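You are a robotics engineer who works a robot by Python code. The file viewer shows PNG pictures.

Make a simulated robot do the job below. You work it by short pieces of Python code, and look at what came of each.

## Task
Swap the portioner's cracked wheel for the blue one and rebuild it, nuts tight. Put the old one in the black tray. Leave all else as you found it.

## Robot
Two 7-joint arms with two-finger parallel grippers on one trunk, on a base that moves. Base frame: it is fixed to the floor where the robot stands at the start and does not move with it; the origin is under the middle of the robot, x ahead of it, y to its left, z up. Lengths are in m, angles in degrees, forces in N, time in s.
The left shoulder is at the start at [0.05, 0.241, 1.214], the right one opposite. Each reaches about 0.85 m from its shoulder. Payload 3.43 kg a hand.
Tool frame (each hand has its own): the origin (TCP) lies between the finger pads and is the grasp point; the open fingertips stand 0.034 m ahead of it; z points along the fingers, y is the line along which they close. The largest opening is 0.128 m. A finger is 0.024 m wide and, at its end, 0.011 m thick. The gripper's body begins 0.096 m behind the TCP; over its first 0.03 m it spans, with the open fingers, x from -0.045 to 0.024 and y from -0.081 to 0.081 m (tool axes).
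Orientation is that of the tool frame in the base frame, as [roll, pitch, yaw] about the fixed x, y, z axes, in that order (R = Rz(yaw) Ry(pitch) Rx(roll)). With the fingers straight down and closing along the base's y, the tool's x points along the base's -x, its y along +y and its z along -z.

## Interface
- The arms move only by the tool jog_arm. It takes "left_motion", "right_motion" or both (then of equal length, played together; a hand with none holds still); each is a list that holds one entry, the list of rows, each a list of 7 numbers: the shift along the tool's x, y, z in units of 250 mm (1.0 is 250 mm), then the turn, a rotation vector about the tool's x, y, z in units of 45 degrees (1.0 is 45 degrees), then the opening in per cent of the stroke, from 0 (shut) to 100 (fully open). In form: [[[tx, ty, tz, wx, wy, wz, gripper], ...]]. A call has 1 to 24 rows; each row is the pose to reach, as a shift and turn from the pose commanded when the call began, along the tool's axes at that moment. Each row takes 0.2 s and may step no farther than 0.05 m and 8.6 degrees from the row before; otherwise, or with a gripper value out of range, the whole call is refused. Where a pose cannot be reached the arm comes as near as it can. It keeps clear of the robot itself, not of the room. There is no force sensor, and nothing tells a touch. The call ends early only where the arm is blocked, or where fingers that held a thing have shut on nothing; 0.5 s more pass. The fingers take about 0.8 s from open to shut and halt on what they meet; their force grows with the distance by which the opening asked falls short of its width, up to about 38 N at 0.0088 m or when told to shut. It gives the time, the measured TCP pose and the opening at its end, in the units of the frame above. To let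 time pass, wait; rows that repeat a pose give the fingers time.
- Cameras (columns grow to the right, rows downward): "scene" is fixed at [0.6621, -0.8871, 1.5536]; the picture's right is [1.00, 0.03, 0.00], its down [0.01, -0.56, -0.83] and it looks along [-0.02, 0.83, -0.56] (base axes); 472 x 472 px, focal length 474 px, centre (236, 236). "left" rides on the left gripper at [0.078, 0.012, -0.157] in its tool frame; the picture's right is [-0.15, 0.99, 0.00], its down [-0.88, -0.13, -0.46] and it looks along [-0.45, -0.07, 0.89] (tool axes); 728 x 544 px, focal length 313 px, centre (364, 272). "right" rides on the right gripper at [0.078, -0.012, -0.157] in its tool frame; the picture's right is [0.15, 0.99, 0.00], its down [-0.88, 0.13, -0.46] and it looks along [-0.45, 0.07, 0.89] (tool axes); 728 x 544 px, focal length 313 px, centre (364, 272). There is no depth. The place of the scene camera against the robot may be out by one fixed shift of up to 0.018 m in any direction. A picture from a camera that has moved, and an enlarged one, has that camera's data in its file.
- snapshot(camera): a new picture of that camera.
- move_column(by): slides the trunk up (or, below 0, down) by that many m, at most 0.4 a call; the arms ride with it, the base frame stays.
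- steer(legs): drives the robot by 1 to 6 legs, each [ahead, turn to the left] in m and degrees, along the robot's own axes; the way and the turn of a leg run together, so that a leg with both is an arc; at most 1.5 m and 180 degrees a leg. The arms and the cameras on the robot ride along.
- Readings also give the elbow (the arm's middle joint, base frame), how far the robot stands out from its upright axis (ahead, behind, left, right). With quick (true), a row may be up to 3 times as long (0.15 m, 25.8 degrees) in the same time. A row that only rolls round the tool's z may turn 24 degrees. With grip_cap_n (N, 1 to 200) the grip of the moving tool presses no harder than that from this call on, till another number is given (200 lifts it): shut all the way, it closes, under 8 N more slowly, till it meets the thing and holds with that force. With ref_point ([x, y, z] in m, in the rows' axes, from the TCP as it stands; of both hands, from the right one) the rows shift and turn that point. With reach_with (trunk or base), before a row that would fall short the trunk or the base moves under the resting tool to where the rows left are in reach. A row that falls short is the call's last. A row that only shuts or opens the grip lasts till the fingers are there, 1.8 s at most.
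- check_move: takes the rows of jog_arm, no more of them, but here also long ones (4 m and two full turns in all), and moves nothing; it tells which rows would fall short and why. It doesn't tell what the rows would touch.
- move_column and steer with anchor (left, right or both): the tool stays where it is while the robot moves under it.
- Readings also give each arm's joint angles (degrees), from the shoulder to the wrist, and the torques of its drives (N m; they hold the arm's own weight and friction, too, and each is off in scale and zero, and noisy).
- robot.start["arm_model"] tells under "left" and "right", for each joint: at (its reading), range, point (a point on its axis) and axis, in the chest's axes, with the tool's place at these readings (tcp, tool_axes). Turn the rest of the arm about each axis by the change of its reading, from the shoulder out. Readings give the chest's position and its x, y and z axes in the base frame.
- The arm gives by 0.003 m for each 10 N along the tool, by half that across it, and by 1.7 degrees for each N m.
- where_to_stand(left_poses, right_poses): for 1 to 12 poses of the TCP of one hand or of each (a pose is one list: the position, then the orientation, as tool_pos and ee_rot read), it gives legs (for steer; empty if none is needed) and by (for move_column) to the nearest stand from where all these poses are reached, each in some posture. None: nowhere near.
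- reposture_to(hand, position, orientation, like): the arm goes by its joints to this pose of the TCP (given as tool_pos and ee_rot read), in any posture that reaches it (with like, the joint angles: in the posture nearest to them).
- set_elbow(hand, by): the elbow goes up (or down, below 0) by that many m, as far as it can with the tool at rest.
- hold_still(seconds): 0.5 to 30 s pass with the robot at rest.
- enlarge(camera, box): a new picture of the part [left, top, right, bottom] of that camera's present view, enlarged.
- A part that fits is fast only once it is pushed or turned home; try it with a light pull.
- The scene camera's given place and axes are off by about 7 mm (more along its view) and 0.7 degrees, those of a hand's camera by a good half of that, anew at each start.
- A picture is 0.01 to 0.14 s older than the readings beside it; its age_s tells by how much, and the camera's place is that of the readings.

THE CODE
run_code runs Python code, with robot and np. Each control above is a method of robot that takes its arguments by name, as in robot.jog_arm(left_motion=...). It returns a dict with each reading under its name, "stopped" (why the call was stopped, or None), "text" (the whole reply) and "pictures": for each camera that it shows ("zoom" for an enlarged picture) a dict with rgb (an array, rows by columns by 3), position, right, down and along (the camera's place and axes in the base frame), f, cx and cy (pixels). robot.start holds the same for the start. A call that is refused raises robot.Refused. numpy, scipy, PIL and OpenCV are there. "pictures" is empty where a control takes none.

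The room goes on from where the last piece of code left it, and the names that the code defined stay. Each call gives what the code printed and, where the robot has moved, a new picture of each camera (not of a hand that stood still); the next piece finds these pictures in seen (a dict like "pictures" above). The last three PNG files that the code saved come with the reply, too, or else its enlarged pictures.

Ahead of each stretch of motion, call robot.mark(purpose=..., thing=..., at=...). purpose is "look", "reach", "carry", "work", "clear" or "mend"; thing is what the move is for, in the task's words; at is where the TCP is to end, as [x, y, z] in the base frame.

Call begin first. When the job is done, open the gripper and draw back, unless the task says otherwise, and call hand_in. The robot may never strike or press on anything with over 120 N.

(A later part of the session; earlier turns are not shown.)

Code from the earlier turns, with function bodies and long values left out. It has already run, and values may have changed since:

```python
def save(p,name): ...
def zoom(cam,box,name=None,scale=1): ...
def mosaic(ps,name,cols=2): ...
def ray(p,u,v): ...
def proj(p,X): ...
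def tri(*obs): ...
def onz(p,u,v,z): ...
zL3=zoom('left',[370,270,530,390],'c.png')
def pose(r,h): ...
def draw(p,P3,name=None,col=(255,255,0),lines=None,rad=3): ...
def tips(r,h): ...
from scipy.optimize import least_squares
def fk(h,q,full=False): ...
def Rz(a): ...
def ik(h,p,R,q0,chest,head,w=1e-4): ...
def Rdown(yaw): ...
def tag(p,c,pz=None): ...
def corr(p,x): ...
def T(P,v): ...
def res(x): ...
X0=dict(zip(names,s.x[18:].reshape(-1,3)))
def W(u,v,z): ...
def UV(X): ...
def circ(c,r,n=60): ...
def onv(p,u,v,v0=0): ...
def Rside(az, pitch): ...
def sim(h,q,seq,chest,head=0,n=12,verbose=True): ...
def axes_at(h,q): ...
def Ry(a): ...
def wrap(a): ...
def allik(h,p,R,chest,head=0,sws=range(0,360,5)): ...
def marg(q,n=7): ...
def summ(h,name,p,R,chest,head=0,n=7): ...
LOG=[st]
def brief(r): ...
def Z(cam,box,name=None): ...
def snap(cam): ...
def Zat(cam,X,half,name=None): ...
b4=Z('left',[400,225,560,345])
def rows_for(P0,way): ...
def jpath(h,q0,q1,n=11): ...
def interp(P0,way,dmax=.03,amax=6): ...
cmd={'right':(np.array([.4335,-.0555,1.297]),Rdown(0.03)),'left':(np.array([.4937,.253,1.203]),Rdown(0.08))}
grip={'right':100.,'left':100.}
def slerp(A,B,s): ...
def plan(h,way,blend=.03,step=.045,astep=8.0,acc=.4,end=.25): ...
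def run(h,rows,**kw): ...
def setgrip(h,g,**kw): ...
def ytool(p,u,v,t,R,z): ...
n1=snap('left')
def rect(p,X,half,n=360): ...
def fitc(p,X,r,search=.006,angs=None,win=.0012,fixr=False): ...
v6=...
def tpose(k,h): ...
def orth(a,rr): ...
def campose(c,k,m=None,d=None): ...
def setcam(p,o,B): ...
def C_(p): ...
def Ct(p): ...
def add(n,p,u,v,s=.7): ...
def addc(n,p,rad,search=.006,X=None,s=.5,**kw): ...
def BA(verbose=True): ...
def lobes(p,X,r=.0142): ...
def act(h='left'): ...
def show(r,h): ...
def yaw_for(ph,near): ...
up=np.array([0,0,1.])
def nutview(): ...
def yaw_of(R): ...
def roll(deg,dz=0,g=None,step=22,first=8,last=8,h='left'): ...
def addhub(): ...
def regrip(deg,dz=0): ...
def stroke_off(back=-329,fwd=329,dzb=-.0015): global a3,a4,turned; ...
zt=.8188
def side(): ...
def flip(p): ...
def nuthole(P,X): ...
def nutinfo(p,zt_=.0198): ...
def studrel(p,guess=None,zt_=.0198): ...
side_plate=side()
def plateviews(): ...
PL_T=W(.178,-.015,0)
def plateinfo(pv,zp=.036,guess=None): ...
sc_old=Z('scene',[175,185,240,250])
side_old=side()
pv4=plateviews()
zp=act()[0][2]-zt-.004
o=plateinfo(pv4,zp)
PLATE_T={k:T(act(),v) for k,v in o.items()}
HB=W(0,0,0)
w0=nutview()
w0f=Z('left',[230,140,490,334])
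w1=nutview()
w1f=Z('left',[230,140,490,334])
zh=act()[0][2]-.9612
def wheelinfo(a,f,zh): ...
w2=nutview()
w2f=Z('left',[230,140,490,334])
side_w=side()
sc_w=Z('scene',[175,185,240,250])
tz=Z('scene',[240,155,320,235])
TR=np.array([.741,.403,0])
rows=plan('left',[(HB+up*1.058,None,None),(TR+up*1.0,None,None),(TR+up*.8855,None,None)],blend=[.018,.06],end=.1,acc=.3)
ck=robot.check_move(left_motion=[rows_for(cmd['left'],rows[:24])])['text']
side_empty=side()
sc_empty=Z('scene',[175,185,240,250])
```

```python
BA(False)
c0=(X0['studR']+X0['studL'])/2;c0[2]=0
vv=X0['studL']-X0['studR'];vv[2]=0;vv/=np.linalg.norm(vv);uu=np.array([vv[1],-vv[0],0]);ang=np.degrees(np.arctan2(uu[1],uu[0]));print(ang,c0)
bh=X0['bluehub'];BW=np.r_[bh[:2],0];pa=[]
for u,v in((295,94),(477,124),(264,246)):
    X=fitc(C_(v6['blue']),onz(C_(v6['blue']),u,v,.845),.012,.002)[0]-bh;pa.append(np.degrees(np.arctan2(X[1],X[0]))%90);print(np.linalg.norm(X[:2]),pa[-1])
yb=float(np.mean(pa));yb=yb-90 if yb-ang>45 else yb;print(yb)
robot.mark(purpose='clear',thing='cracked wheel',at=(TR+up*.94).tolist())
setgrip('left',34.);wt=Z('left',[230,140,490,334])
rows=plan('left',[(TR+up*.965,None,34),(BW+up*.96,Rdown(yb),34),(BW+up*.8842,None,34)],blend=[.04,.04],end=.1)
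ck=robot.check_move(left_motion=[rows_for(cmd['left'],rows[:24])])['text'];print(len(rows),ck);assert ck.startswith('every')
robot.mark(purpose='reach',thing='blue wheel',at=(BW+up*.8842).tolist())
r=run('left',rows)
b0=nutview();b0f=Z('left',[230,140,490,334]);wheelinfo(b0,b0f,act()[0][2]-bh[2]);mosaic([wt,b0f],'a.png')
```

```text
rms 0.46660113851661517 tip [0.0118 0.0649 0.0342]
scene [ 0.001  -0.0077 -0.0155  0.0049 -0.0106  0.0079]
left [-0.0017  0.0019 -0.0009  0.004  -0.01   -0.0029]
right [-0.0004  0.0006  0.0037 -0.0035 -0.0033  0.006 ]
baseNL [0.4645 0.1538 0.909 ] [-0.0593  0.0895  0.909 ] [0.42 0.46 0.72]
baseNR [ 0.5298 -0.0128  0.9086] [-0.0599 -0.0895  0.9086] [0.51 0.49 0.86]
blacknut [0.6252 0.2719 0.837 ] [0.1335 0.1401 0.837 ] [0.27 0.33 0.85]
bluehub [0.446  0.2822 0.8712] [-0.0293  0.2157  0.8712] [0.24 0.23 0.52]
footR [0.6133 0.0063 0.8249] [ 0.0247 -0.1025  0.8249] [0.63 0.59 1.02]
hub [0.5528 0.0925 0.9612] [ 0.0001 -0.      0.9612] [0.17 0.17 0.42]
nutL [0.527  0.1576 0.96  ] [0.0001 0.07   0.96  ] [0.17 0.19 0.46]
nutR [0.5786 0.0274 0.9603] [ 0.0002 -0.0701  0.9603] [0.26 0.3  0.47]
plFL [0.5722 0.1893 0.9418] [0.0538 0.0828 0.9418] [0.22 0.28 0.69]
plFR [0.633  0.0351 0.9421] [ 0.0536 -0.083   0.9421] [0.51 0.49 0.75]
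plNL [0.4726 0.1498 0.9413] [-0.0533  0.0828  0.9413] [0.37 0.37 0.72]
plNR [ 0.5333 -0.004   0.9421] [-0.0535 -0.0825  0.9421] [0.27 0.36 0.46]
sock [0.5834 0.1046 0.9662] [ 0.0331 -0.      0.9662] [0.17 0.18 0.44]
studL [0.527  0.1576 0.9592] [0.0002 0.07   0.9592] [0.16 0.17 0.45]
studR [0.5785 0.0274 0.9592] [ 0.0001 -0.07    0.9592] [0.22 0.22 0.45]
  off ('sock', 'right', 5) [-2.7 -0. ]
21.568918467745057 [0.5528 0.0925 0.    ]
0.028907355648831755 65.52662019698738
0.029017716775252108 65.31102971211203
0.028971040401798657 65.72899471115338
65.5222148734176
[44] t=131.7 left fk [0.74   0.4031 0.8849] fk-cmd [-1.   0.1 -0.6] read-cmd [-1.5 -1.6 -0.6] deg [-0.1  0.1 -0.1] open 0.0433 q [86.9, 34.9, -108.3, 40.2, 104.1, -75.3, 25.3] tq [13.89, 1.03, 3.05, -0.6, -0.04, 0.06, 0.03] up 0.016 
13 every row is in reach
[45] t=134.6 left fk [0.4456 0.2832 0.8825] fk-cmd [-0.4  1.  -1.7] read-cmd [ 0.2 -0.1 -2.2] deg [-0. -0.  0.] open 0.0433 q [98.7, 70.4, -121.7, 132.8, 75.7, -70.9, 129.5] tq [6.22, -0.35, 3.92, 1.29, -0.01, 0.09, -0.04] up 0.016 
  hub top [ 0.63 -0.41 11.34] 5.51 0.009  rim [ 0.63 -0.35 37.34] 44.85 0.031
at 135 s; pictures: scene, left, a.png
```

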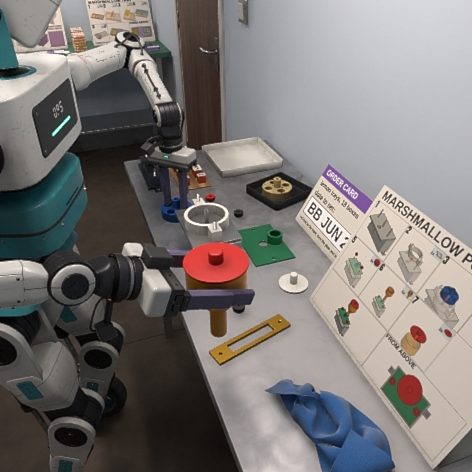

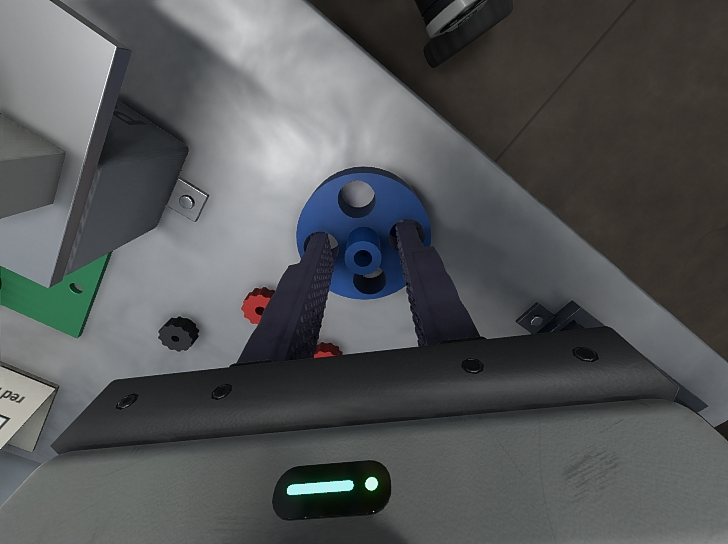

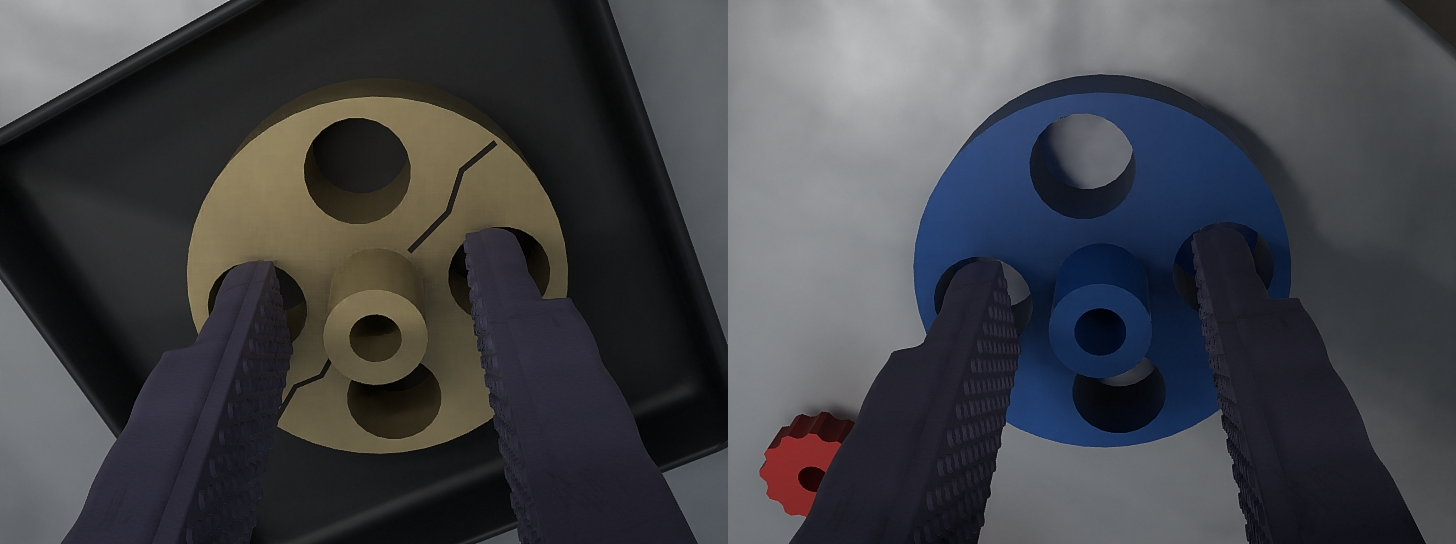

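```python
setgrip('left',0);zhb=act()[0][2]-bh[2];b1_=nutview();b1f=Z('left',[230,140,490,334]);Xh,Xw=wheelinfo(b1_,b1f,zhb)
HB=W(0,0,0);Rw=Rdown(ang);off=Rw@np.r_[Xh[:2],0]
rows=plan('left',[(BW+up*1.06,Rdown(yb-15),None),(HB-off+up*1.06,Rw,None),(HB-off+up*(.959+.052+zhb),None,None)],blend=[.06,.02],end=.08,acc=.3,step=.04)
ck=robot.check_move(left_motion=[rows_for(cmd['left'],rows[:24])])['text'];print(len(rows),ck);assert ck.startswith('every')
robot.mark(purpose='carry',thing='blue wheel',at=(HB+up*(.9612+zhb)).tolist())
r=run('left',rows)
def studs_tool(which=('studL','studR')):
    """world position of the TCP from the studs seen by the hand camera"""
    out={}
    t,R=act()
    for n in which:
        p=Zat('left',X0[n],61);Xc,rr,e=fitc(C_(p),X0[n],.003,.0025,win=.0005);out[n]=(p,proj(C_(p),Xc));print('  ',n,'seen off (u,v) mm',((UV(Xc)-UV(X0[n]))[:2]*1e3).round(2),round(rr*1e3,2),round(e,3))
    if len(which)==2:
        def f(x):return np.concatenate([proj(Ct(p),(Rz(x[3])@R).T@(X0[n]-t-x[:3]*1e-3))-uv for n,(p,uv) in out.items()])
        x=least_squares(f,np.zeros(4)).x;t=t+x[:3]*1e-3;R=Rz(x[3])@R;print('   camera says TCP',t,'minus cmd mm',((t-cmd['left'][0])*1e3).round(2),'yaw',yaw_of(R).round(2))
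    return t,R
b2_=nutview();b2f=Z('left',[230,140,490,334]);Xh,Xw=wheelinfo(b2_,b2f,zhb)
P=studs_tool();print('wheel bottom (u,v,z)',UV(T(P,Xw+(Xw-Xh))))
mosaic([b2f,flip(side()),Z('scene',[175,180,240,245])],'a.png')
```

```text
[46] t=135.6 left fk [0.4453 0.2826 0.8835] fk-cmd [-0.7  0.3 -0.7] read-cmd [-1.  -0.1 -1. ] deg [-0.1  0.  -0.1] open 0.0211 q [98.8, 70.4, -121.6, 132.9, 75.9, -71.0, 129.4] tq [6.49, -0.91, 4.06, 1.15, 0.06, -0.07, -0.01] up 0.016 
  hub top [ 0.42  0.03 12.32] 5.52 0.009  rim [ 0.44  0.04 38.32] 44.98 0.027
14 every row is in reach
[47] t=138.7 left fk [0.5531 0.0919 1.0213] fk-cmd [-0.1 -0.7 -2. ] read-cmd [ 0.6 -0.9 -2. ] deg [ 0.3 -0.  -0.1] open 0.0211 q [108.2, 28.3, -103.5, 105.6, 104.2, -81.7, 95.7] tq [11.08, 0.09, 5.45, -1.04, 0.02, -0.04, 0.0] up 0.016 
  hub top [ 0.39  0.03 12.32] 5.52 0.011  rim [ 0.4   0.04 38.32] 44.98 0.033
   studL seen off (u,v) mm [0.04 0.15] 3.16 0.059
   studR seen off (u,v) mm [-0.24  0.1 ] 3.09 0.047
   camera says TCP [0.5532 0.0918 1.0212] minus cmd mm [ 0.06 -0.8  -2.11] yaw 21.54
wheel bottom (u,v,z) [-0.0001 -0.0005  0.9569]
at 139 s; pictures: scene, left, a.png
```

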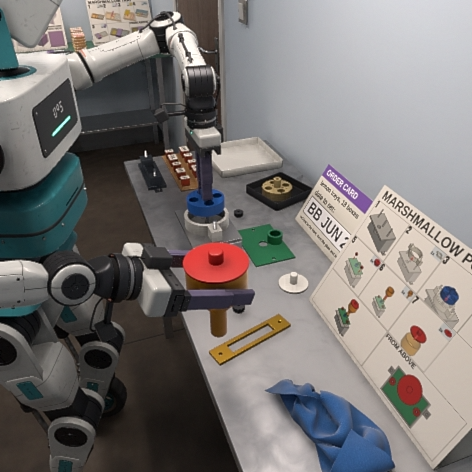

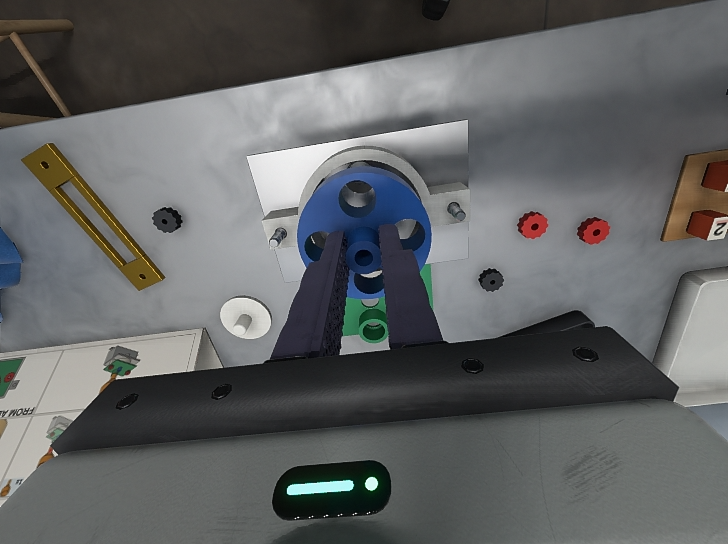

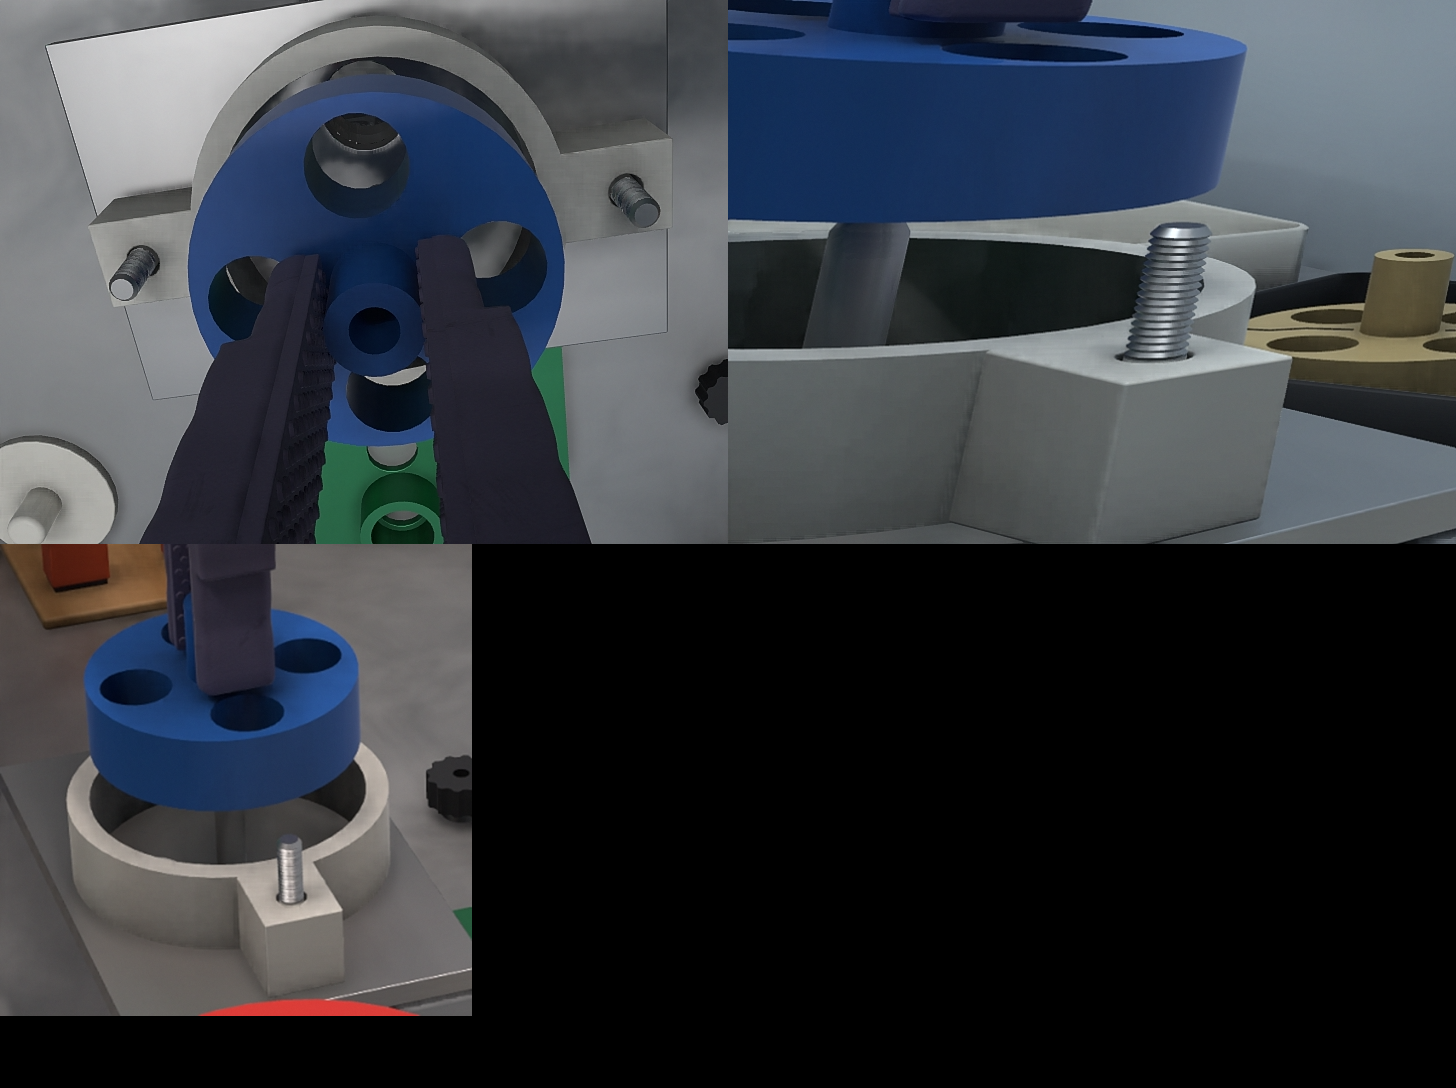

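```python
robot.mark(purpose='work',thing='blue wheel',at=(HB+up*(.9612+zhb)).tolist())
r=run('left',plan('left',[(HB-off+up*(.932+.052+zhb),None,None)],step=.005,acc=.4,end=.4))
assert act()[0][2]-cmd['left'][0][2]<.003
r=run('left',plan('left',[(HB-off+up*(.9612+zhb-.003),None,None)],step=.007,acc=.5,end=.3))
b3=nutview();b3f=Z('left',[230,140,490,334]);Xh,Xw=wheelinfo(b3,b3f,zhb);P=studs_tool();print('hub top',UV(T(P,Xh)))
mosaic([b3,w1,flip(side()),flip(side_old)],'a.png')
```

```text
[48] t=140.4 left fk [0.5523 0.0929 0.9953] fk-cmd [-0.8  0.2 -1. ] read-cmd [0.9 0.8 0.2] deg [ 0.3  0.  -0. ] open 0.0211 q [105.6, 28.3, -105.1, 106.3, 101.2, -79.4, 96.6] tq [11.09, 0.42, 5.53, -0.6, 0.01, 0.02, 0.01] up 0.016 
[49] t=141.8 left fk [0.5539 0.0935 0.9737] fk-cmd [0.8 0.8 3.2] read-cmd [-0.2 -0.8  3.3] deg [ 0.1 -0.  -0. ] open 0.0211 q [103.8, 28.1, -107.0, 106.2, 99.0, -76.9, 96.7] tq [8.37, 0.06, 3.91, -0.35, -0.02, 0.63, -0.03] up 0.016 
  hub top [ 0.38  0.04 12.32] 5.53 0.011  rim [ 0.81  0.66 38.32] 45.39 0.092
   studL seen off (u,v) mm [1.16 0.13] 3.11 0.05
   studR seen off (u,v) mm [ 1.11 -0.2 ] 3.02 0.026
   camera says TCP [0.5531 0.0931 0.9733] minus cmd mm [-0.11  0.48  2.76] yaw 21.55
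hub top [0.0001 0.0005 0.961 ]
at 142 s; pictures: scene, left, a.png
```

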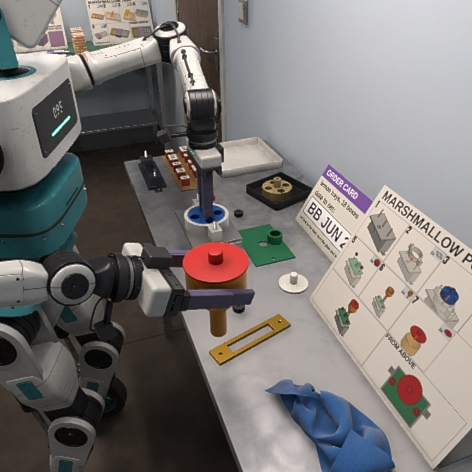

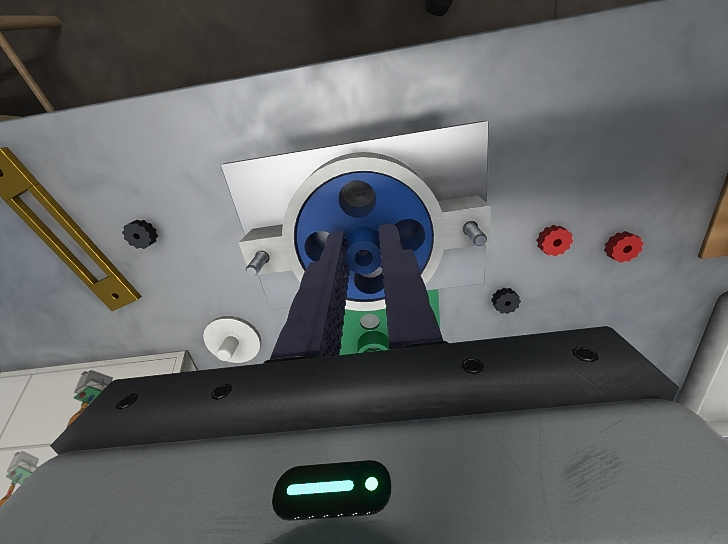

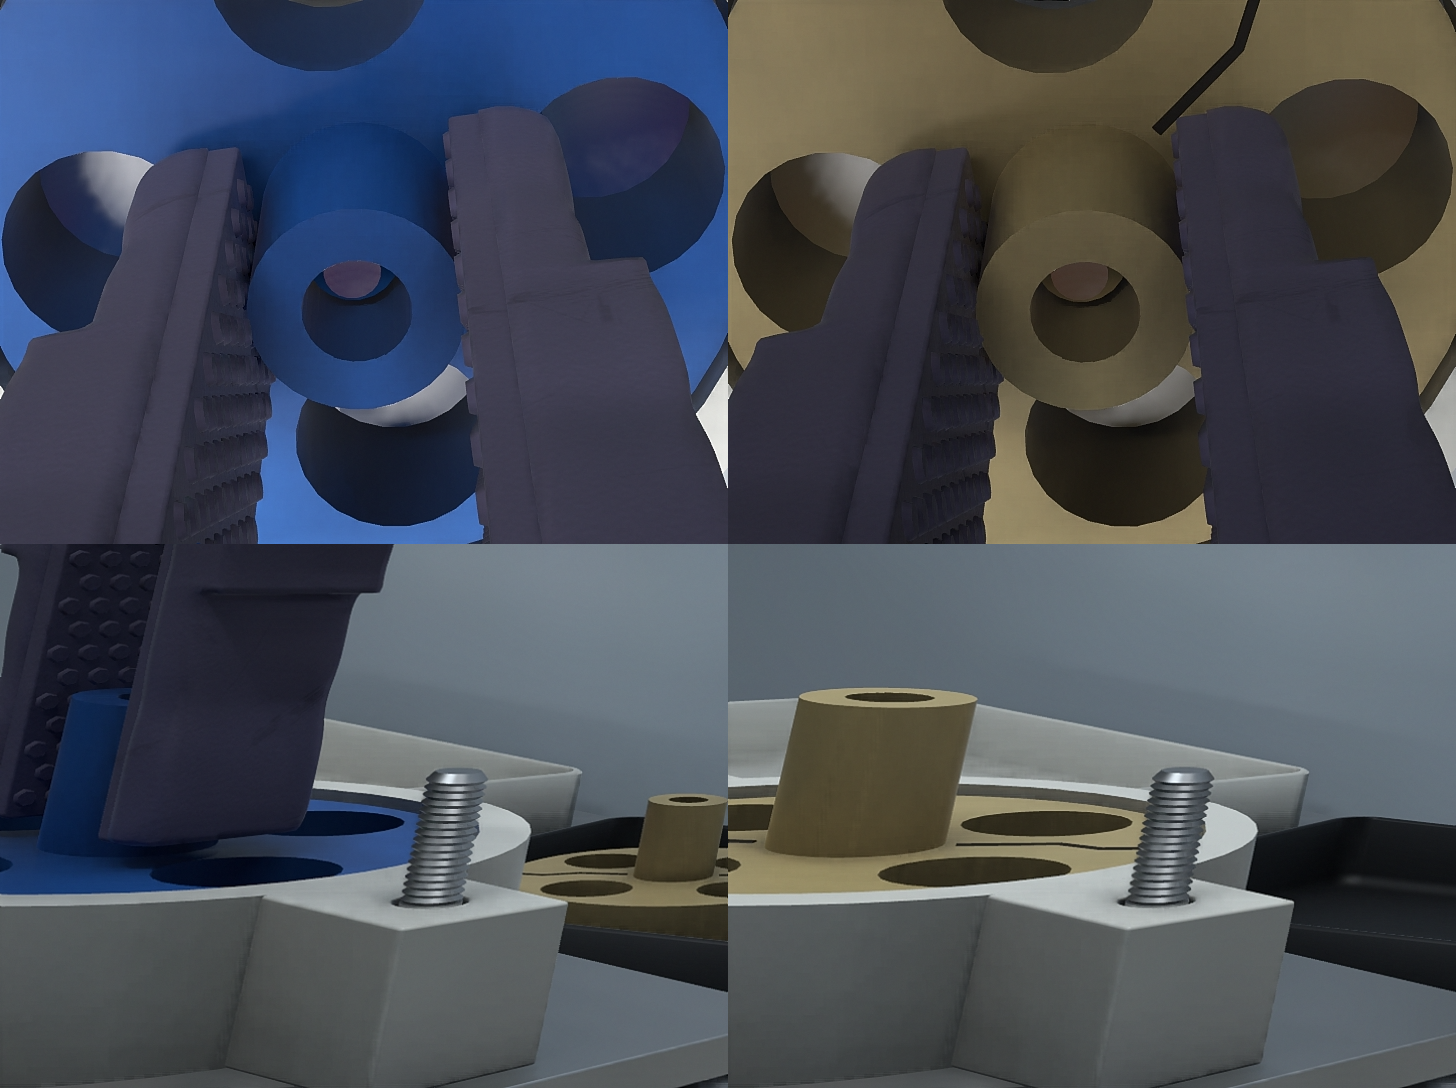

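```python
robot.mark(purpose='clear',thing='blue wheel',at=(HB+up*1.02).tolist())
t,R=cmd['left'];run('left',[(t+up*.0035,R,0.),(t+up*.0035,R,34.)])
b4_=nutview();print(UV(fitc(C_(b4_),X0['hub'],.0055,.003)[0]))
PS=np.array([.7243,.1439,0])
rows=plan('left',[(HB+up*1.03,None,34),(PS+up*1.02,None,46),(PS+up*.8618,None,46)],blend=[.02,.05],end=.1)
ck=robot.check_move(left_motion=[rows_for(cmd['left'],rows[:24])])['text'];print(len(rows),ck);assert ck.startswith('every')
robot.mark(purpose='reach',thing='green plate',at=(PS+up*.8618).tolist())
r=run('left',rows)
pv5=plateviews();o=plateinfo(pv5);side_blue=side();sc_blue=Z('scene',[175,185,240,250])
mosaic([flip(side_blue),flip(side_old),sc_blue,sc_old],'a.png')
```

```text
[50] t=142.7 left fk [0.5534 0.0931 0.973 ] fk-cmd [ 0.3  0.4 -1.1] read-cmd [ 1.3  1.  -2.5] deg [ 0.   0.  -0.1] open 0.043 q [103.7, 28.1, -107.0, 106.3, 98.9, -76.8, 96.8] tq [10.85, 0.2, 5.19, -0.26, -0.01, -0.01, 0.01] up 0.016 
[0.0008 0.0003 0.9612]
11 every row is in reach
[51] t=145.2 left fk [0.7242 0.145  0.8601] fk-cmd [-0.1  1.1 -1.7] read-cmd [-0.1 -1.3 -1.8] deg [0.2 0.2 0. ] open 0.059 q [86.2, 15.1, -108.9, 53.9, 99.0, -72.1, 59.5] tq [14.41, 0.47, 4.08, -0.25, -0.04, 0.06, 0.03] up 0.016 
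   r [ 32.94 -71.29  36.  ] 5.01 0.049
   l [33.14 69.19 36.  ] 4.97 0.054
   s [-0.09 -0.9  12.  ] 14.94 0.021
   c [32.93 -1.08 36.  ] 12.11 0.072
   span 0.14048 yaw in tool -0.08
at 145 s; pictures: scene, left, a.png
```

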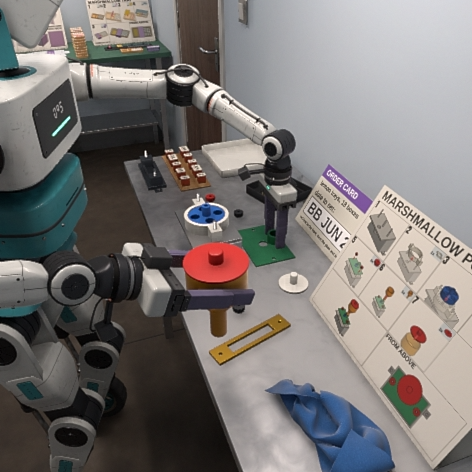

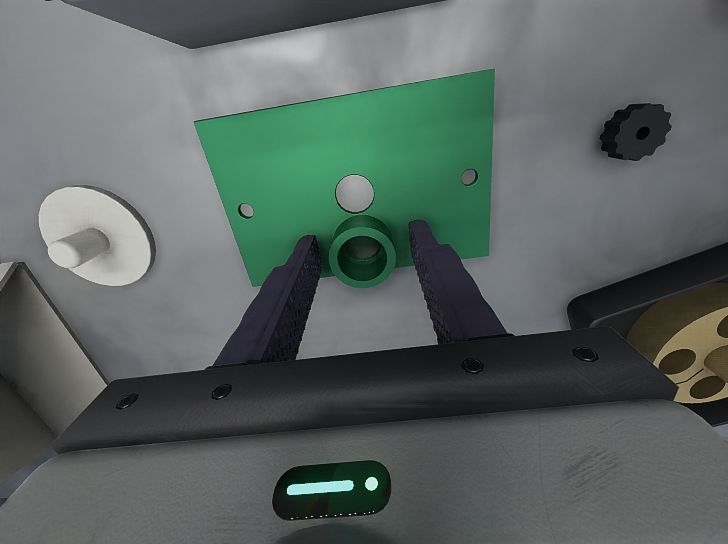

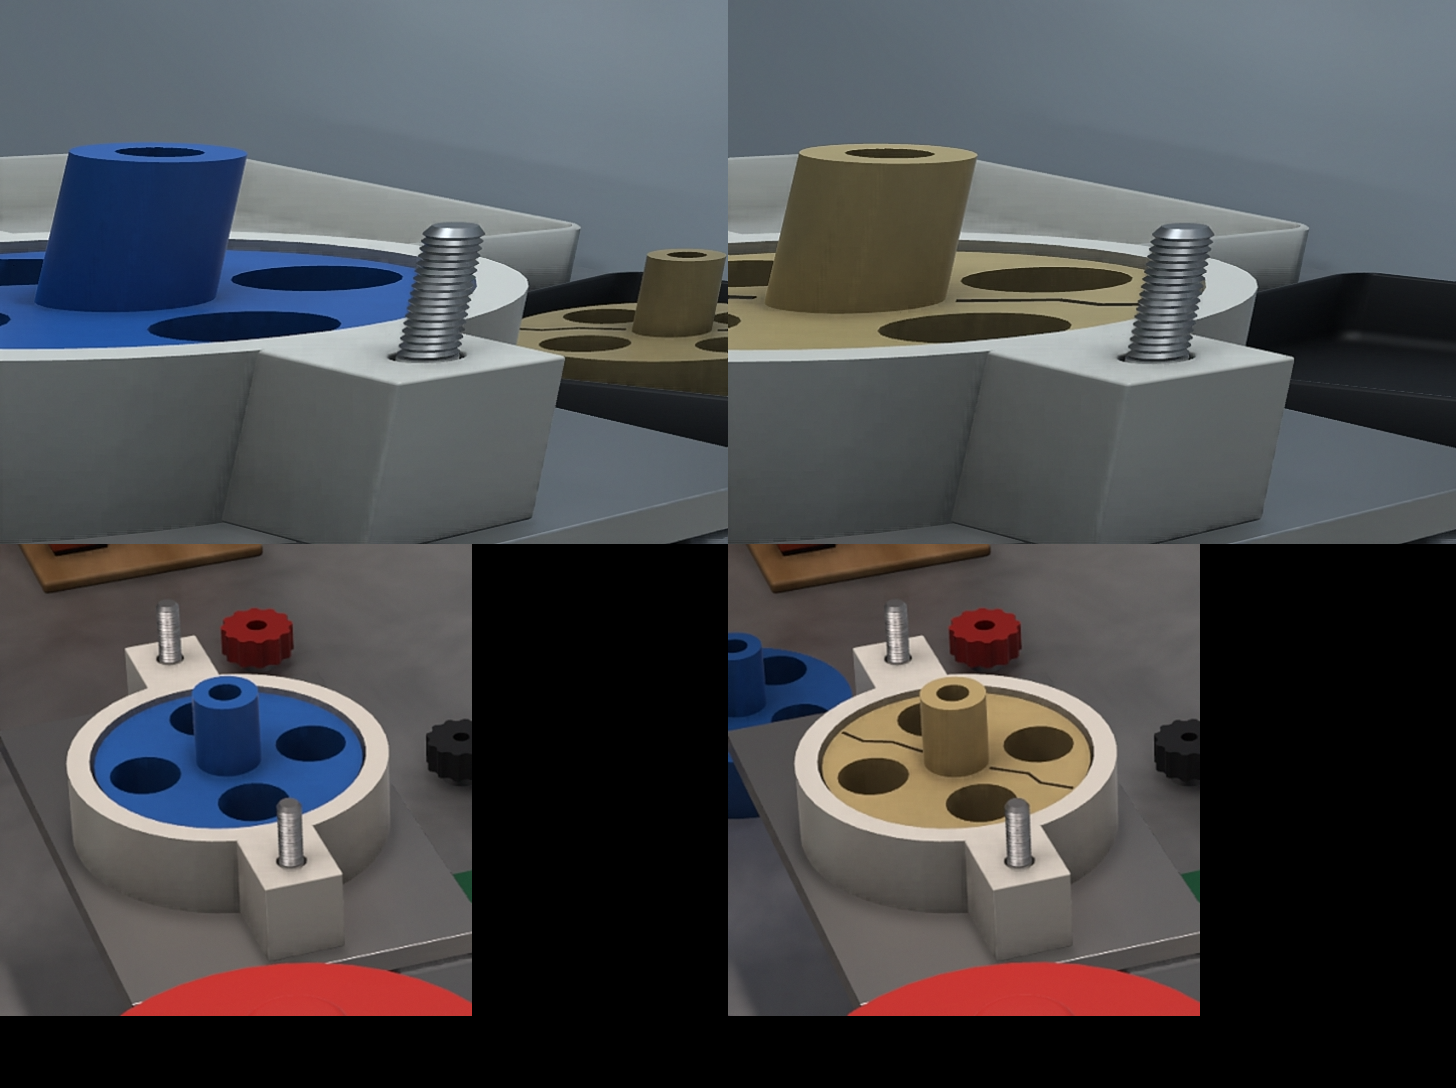

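```python
setgrip('left',0);pv6=plateviews();o=plateinfo(pv6)
def plate_target(o):
    cam=campose('left',None)[0];k=.14/np.linalg.norm(o['l']-o['r']);L=cam+(o['l']-cam)*k;R_=cam+(o['r']-cam)*k
    d=L-R_;Rp=Rdown(ang+np.degrees(np.arctan2(-d[0],d[1])));m=(L+R_)/2
    t=W(0,0,.942)-Rp@m;print('   seat TCP',t,UV(t),'holes',UV(t+Rp@L),UV(t+Rp@R_));return t,Rp,L,R_
tS,Rp,hL,hR=plate_target(o)
rows=plan('left',[(PS+up*1.035,None,None),(tS+up*.057,Rp,None),(tS+up*.029,None,None)],blend=[.045,.015],end=.08,acc=.3,step=.036)
print(np.array([UV(x[0]) for x in rows]))
ck=robot.check_move(left_motion=[rows_for(cmd['left'],rows[:24])])['text'];print(len(rows),ck);assert ck.startswith('every')
robot.mark(purpose='carry',thing='green plate',at=tS.tolist())
r=run('left',rows)
pv7=plateviews();o=plateinfo(pv7);tS,Rp,hL,hR=plate_target(o)
Xc,rr,e=fitc(C_(pv7['c']),X0['hub'],.0055,.003);print('hub seen',UV(Xc),rr,e,'holes',UV(T(act(),hL)),UV(T(act(),hR)))
mosaic([pv7['r'],pv7['l'],pv7['c'],flip(side())],'a.png')
```

```text
[52] t=146.3 left fk [0.7243 0.1449 0.8611] fk-cmd [ 0.   1.  -0.7] read-cmd [ 0.9 -0.3 -1.1] deg [0.1 0.  0.1] open 0.0393 q [86.3, 15.3, -108.8, 54.3, 98.8, -72.0, 59.8] tq [14.11, 0.36, 4.08, -0.42, -0.01, 0.08, 0.02] up 0.016 
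   r [ 33.04 -70.19  36.  ] 4.99 0.048
   l [33.69 69.87 36.  ] 4.96 0.05
   s [ 0.35  0.07 12.  ] 14.88 0.018
   c [33.26 -0.22 36.  ] 12.06 0.063
   span 0.14006 yaw in tool -0.26
   seat TCP [0.5838 0.1048 0.9779] [0.0334 0.     0.9779] holes [0.    0.07  0.942] [ 0.    -0.07   0.942]
[[ 0.1784 -0.0153  0.8716]
 [ 0.1784 -0.0153  0.8913]
 [ 0.1784 -0.0153  0.9207]
 [ 0.1784 -0.0153  0.9535]
 [ 0.1784 -0.0153  0.9862]
 [ 0.172  -0.0146  1.0178]
 [ 0.145  -0.0117  1.0342]
 [ 0.1125 -0.0083  1.035 ]
 [ 0.0799 -0.0049  1.0349]
 [ 0.048  -0.0015  1.0349]
 [ 0.0334 -0.      1.022 ]
 [ 0.0334  0.      1.0095]
 [ 0.0334  0.      1.0069]]
13 every row is in reach
[53] t=149.2 left fk [0.5841 0.1036 1.0064] fk-cmd [ 0.3 -1.2 -0.5] read-cmd [ 0.5 -2.3 -0.1] deg [ 0.2 -0.1  0.3] open 0.0393 q [105.9, 28.3, -104.8, 99.7, 102.6, -81.0, 90.1] tq [12.14, 0.79, 6.0, -0.76, 0.08, 0.04, -0.01] up 0.016 
   r [ 33.04 -70.18  36.  ] 4.99 0.062
   l [33.75 69.72 36.  ] 5.08 0.064
   s [ 0.34  0.07 12.  ] 14.88 0.02
   c [33.48 -0.11 36.  ] 12.26 0.042
   span 0.1399 yaw in tool -0.29
   seat TCP [0.5838 0.1048 0.9781] [0.0334 0.0001 0.9781] holes [-0.     0.07   0.942] [-0.    -0.07   0.942]
hub seen [0.0001 0.0005 0.9612] 0.005517187296133557 0.024674696620237326 holes [-0.0004  0.0686  0.9704] [ 0.0004 -0.0714  0.97  ]
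at 149 s; pictures: scene, left, a.png
```

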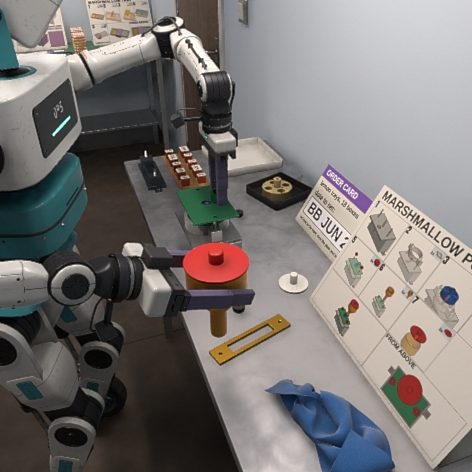

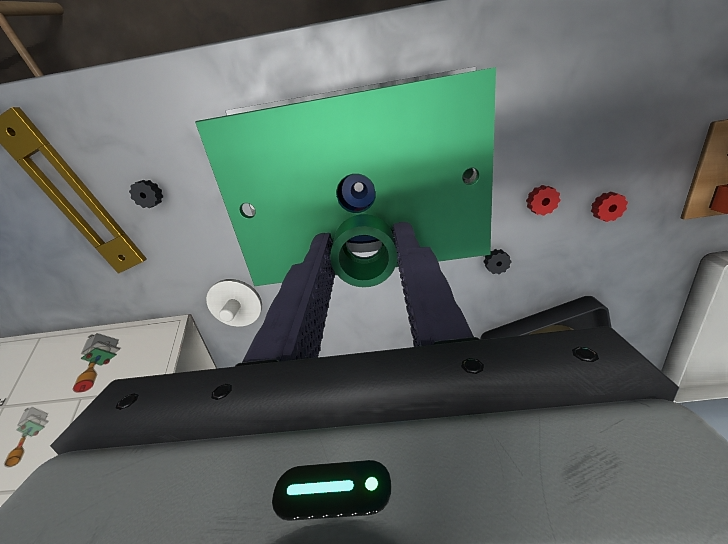

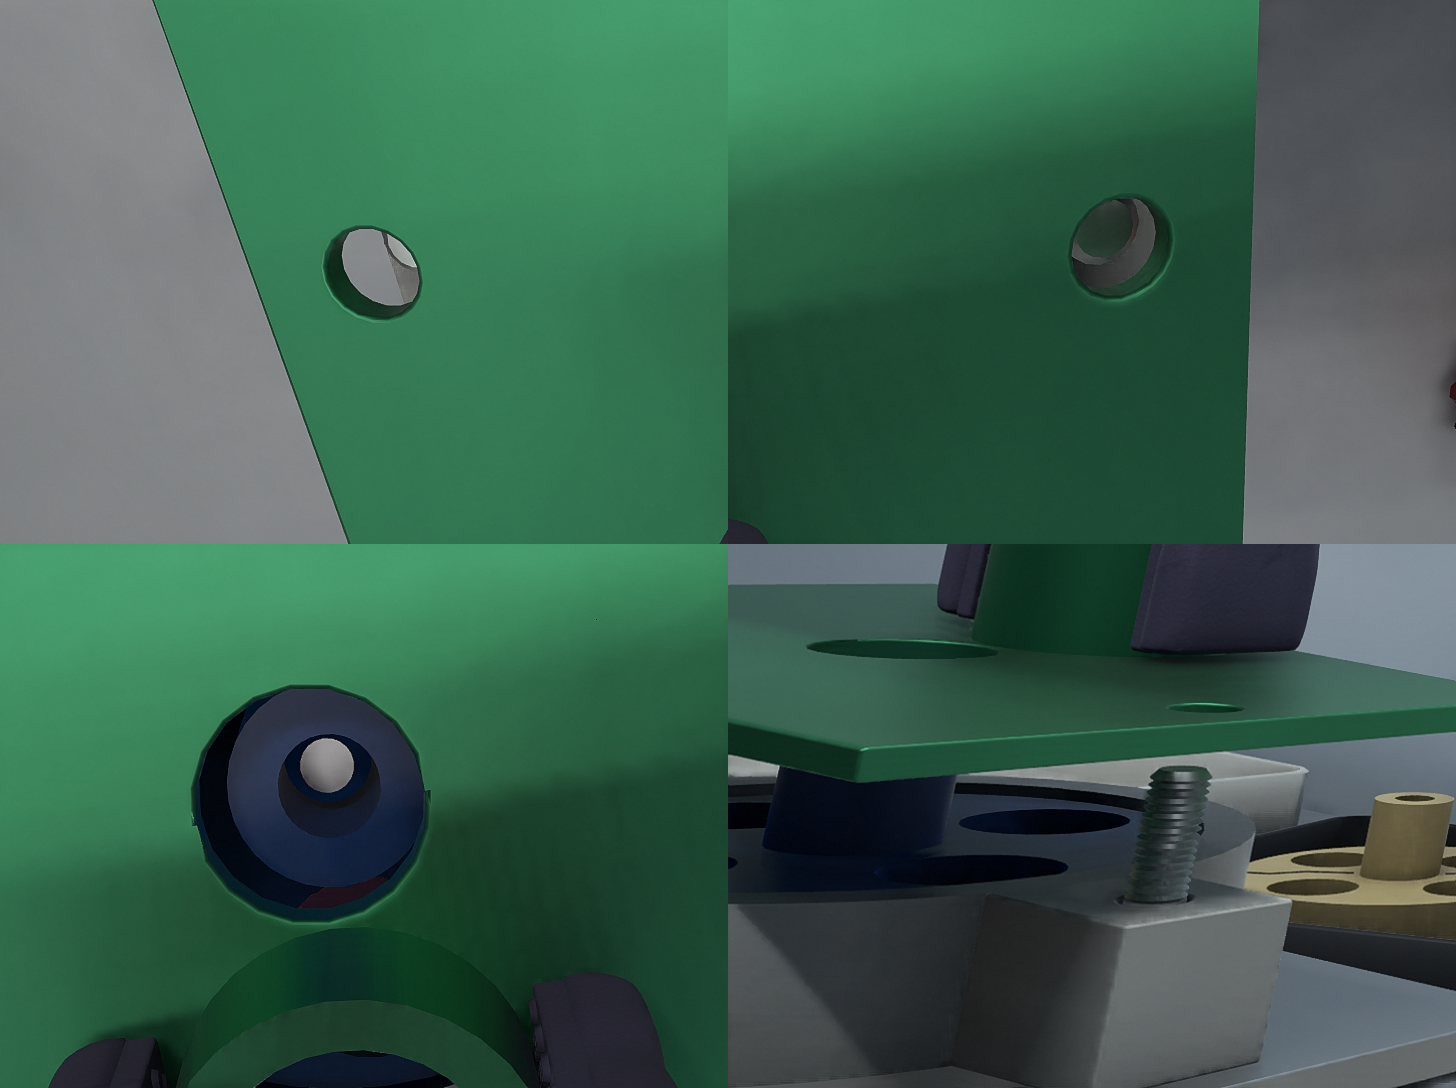

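```python
def ease(p,R=None,n=3,h='left',g=None):
    t0,R0_=cmd[h];R=R0_ if R is None else R;return [(t0+(np.array(p)-t0)*s,slerp(R0_,R,s),grip[h] if g is None else g) for s in np.sin(np.linspace(0,1,n+1)[1:]*np.pi/2)]
def plate_err():
    pc=Z('left',[304,150,426,241]);Xc,rr,e=fitc(C_(pc),X0['hub'],.0055,.003);a,b=UV(T(act(),hL)),UV(T(act(),hR));er=((a+b)/2-UV(Xc))
    print('   plate - hub (u,v,z) mm',(er*1e3).round(2),'twist mm at studs',((a-b)[0]/2*1e3).round(2),round(rr*1e3,2),round(e,3));return er,pc
r=run('left',ease(tS+up*.0272+vv*.0008,Rp));er,pc=plate_err();mosaic([pc,flip(side())],'a.png')
```

```text
[54] t=150.1 left fk [0.584  0.1054 1.0051] fk-cmd [ 0.5 -0.1 -0.3] read-cmd [ 0.6 -0.6 -1.1] deg [ 0.1 -0.1  0.3] open 0.0393 q [105.8, 28.7, -104.9, 100.0, 102.4, -80.8, 90.0] tq [11.8, -0.07, 5.86, -0.99, 0.05, 0.03, -0.02] up 0.016 
   plate - hub (u,v,z) mm [0.06 0.02 7.66] twist mm at studs -0.36 5.53 0.019
at 150 s; pictures: scene, a.png
```

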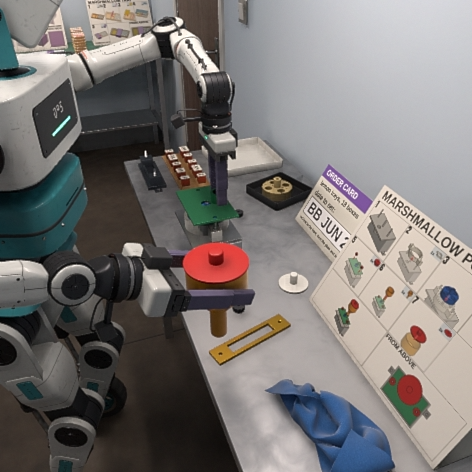

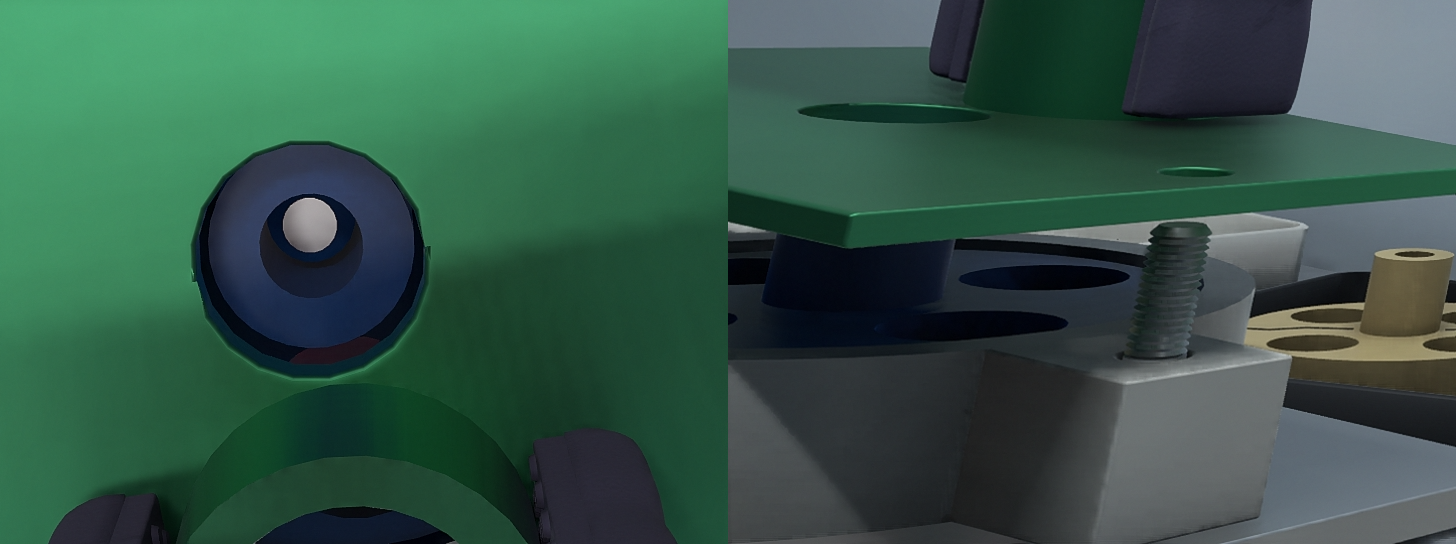

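```python
robot.mark(purpose='work',thing='green plate',at=tS.tolist())
r=run('left',plan('left',[(tS+up*.016+vv*.0005,None,None)],step=.003,acc=.5,end=.5));er,pc=plate_err()
pv8=plateviews();o=plateinfo(pv8)
assert act()[0][2]-cmd['left'][0][2]<.002 and abs(o['s'][0]-.00034)<.0004
r=run('left',plan('left',[(tS-up*.002+vv*.0002,None,None)],step=.005,acc=.5,end=.4));er,pc=plate_err()
pv8=plateviews();mosaic([pv8['r'],pv8['l'],flip(side()),flip(side_plate)],'a.png')
```

```text
[55] t=151.4 left fk [0.5836 0.1059 0.9933] fk-cmd [ 0.1  0.6 -0.9] read-cmd [ 1.3  0.3 -0.7] deg [ 0.1 -0.   0.1] open 0.0393 q [104.6, 28.7, -105.5, 100.2, 101.2, -79.8, 90.1] tq [11.79, 0.32, 5.9, -1.04, -0.08, 0.01, 0.02] up 0.016 
   plate - hub (u,v,z) mm [ 0.45  0.43 -4.11] twist mm at studs -0.17 5.51 0.025
   r [ 33.08 -69.98  36.  ] 5.11 0.052
   l [33.72 69.79 36.  ] 5.02 0.054
   s [ 0.34  0.06 12.  ] 14.88 0.022
   c [33.48 -0.04 36.  ] 12.22 0.069
   span 0.13977 yaw in tool -0.26
[56] t=152.7 left fk [0.5844 0.1057 0.9783] fk-cmd [0.7 0.6 2.2] read-cmd [ 1.4 -0.3  2.2] deg [ 0.1 -0.1  0.2] open 0.0393 q [103.0, 28.5, -106.2, 100.1, 99.6, -78.5, 90.4] tq [9.71, 0.02, 4.53, 0.08, 0.21, 0.25, 0.05] up 0.016 
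   plate - hub (u,v,z) mm [  0.53  -0.18 -19.05] twist mm at studs -0.22 5.5 0.032
at 153 s; pictures: scene, left, a.png
```

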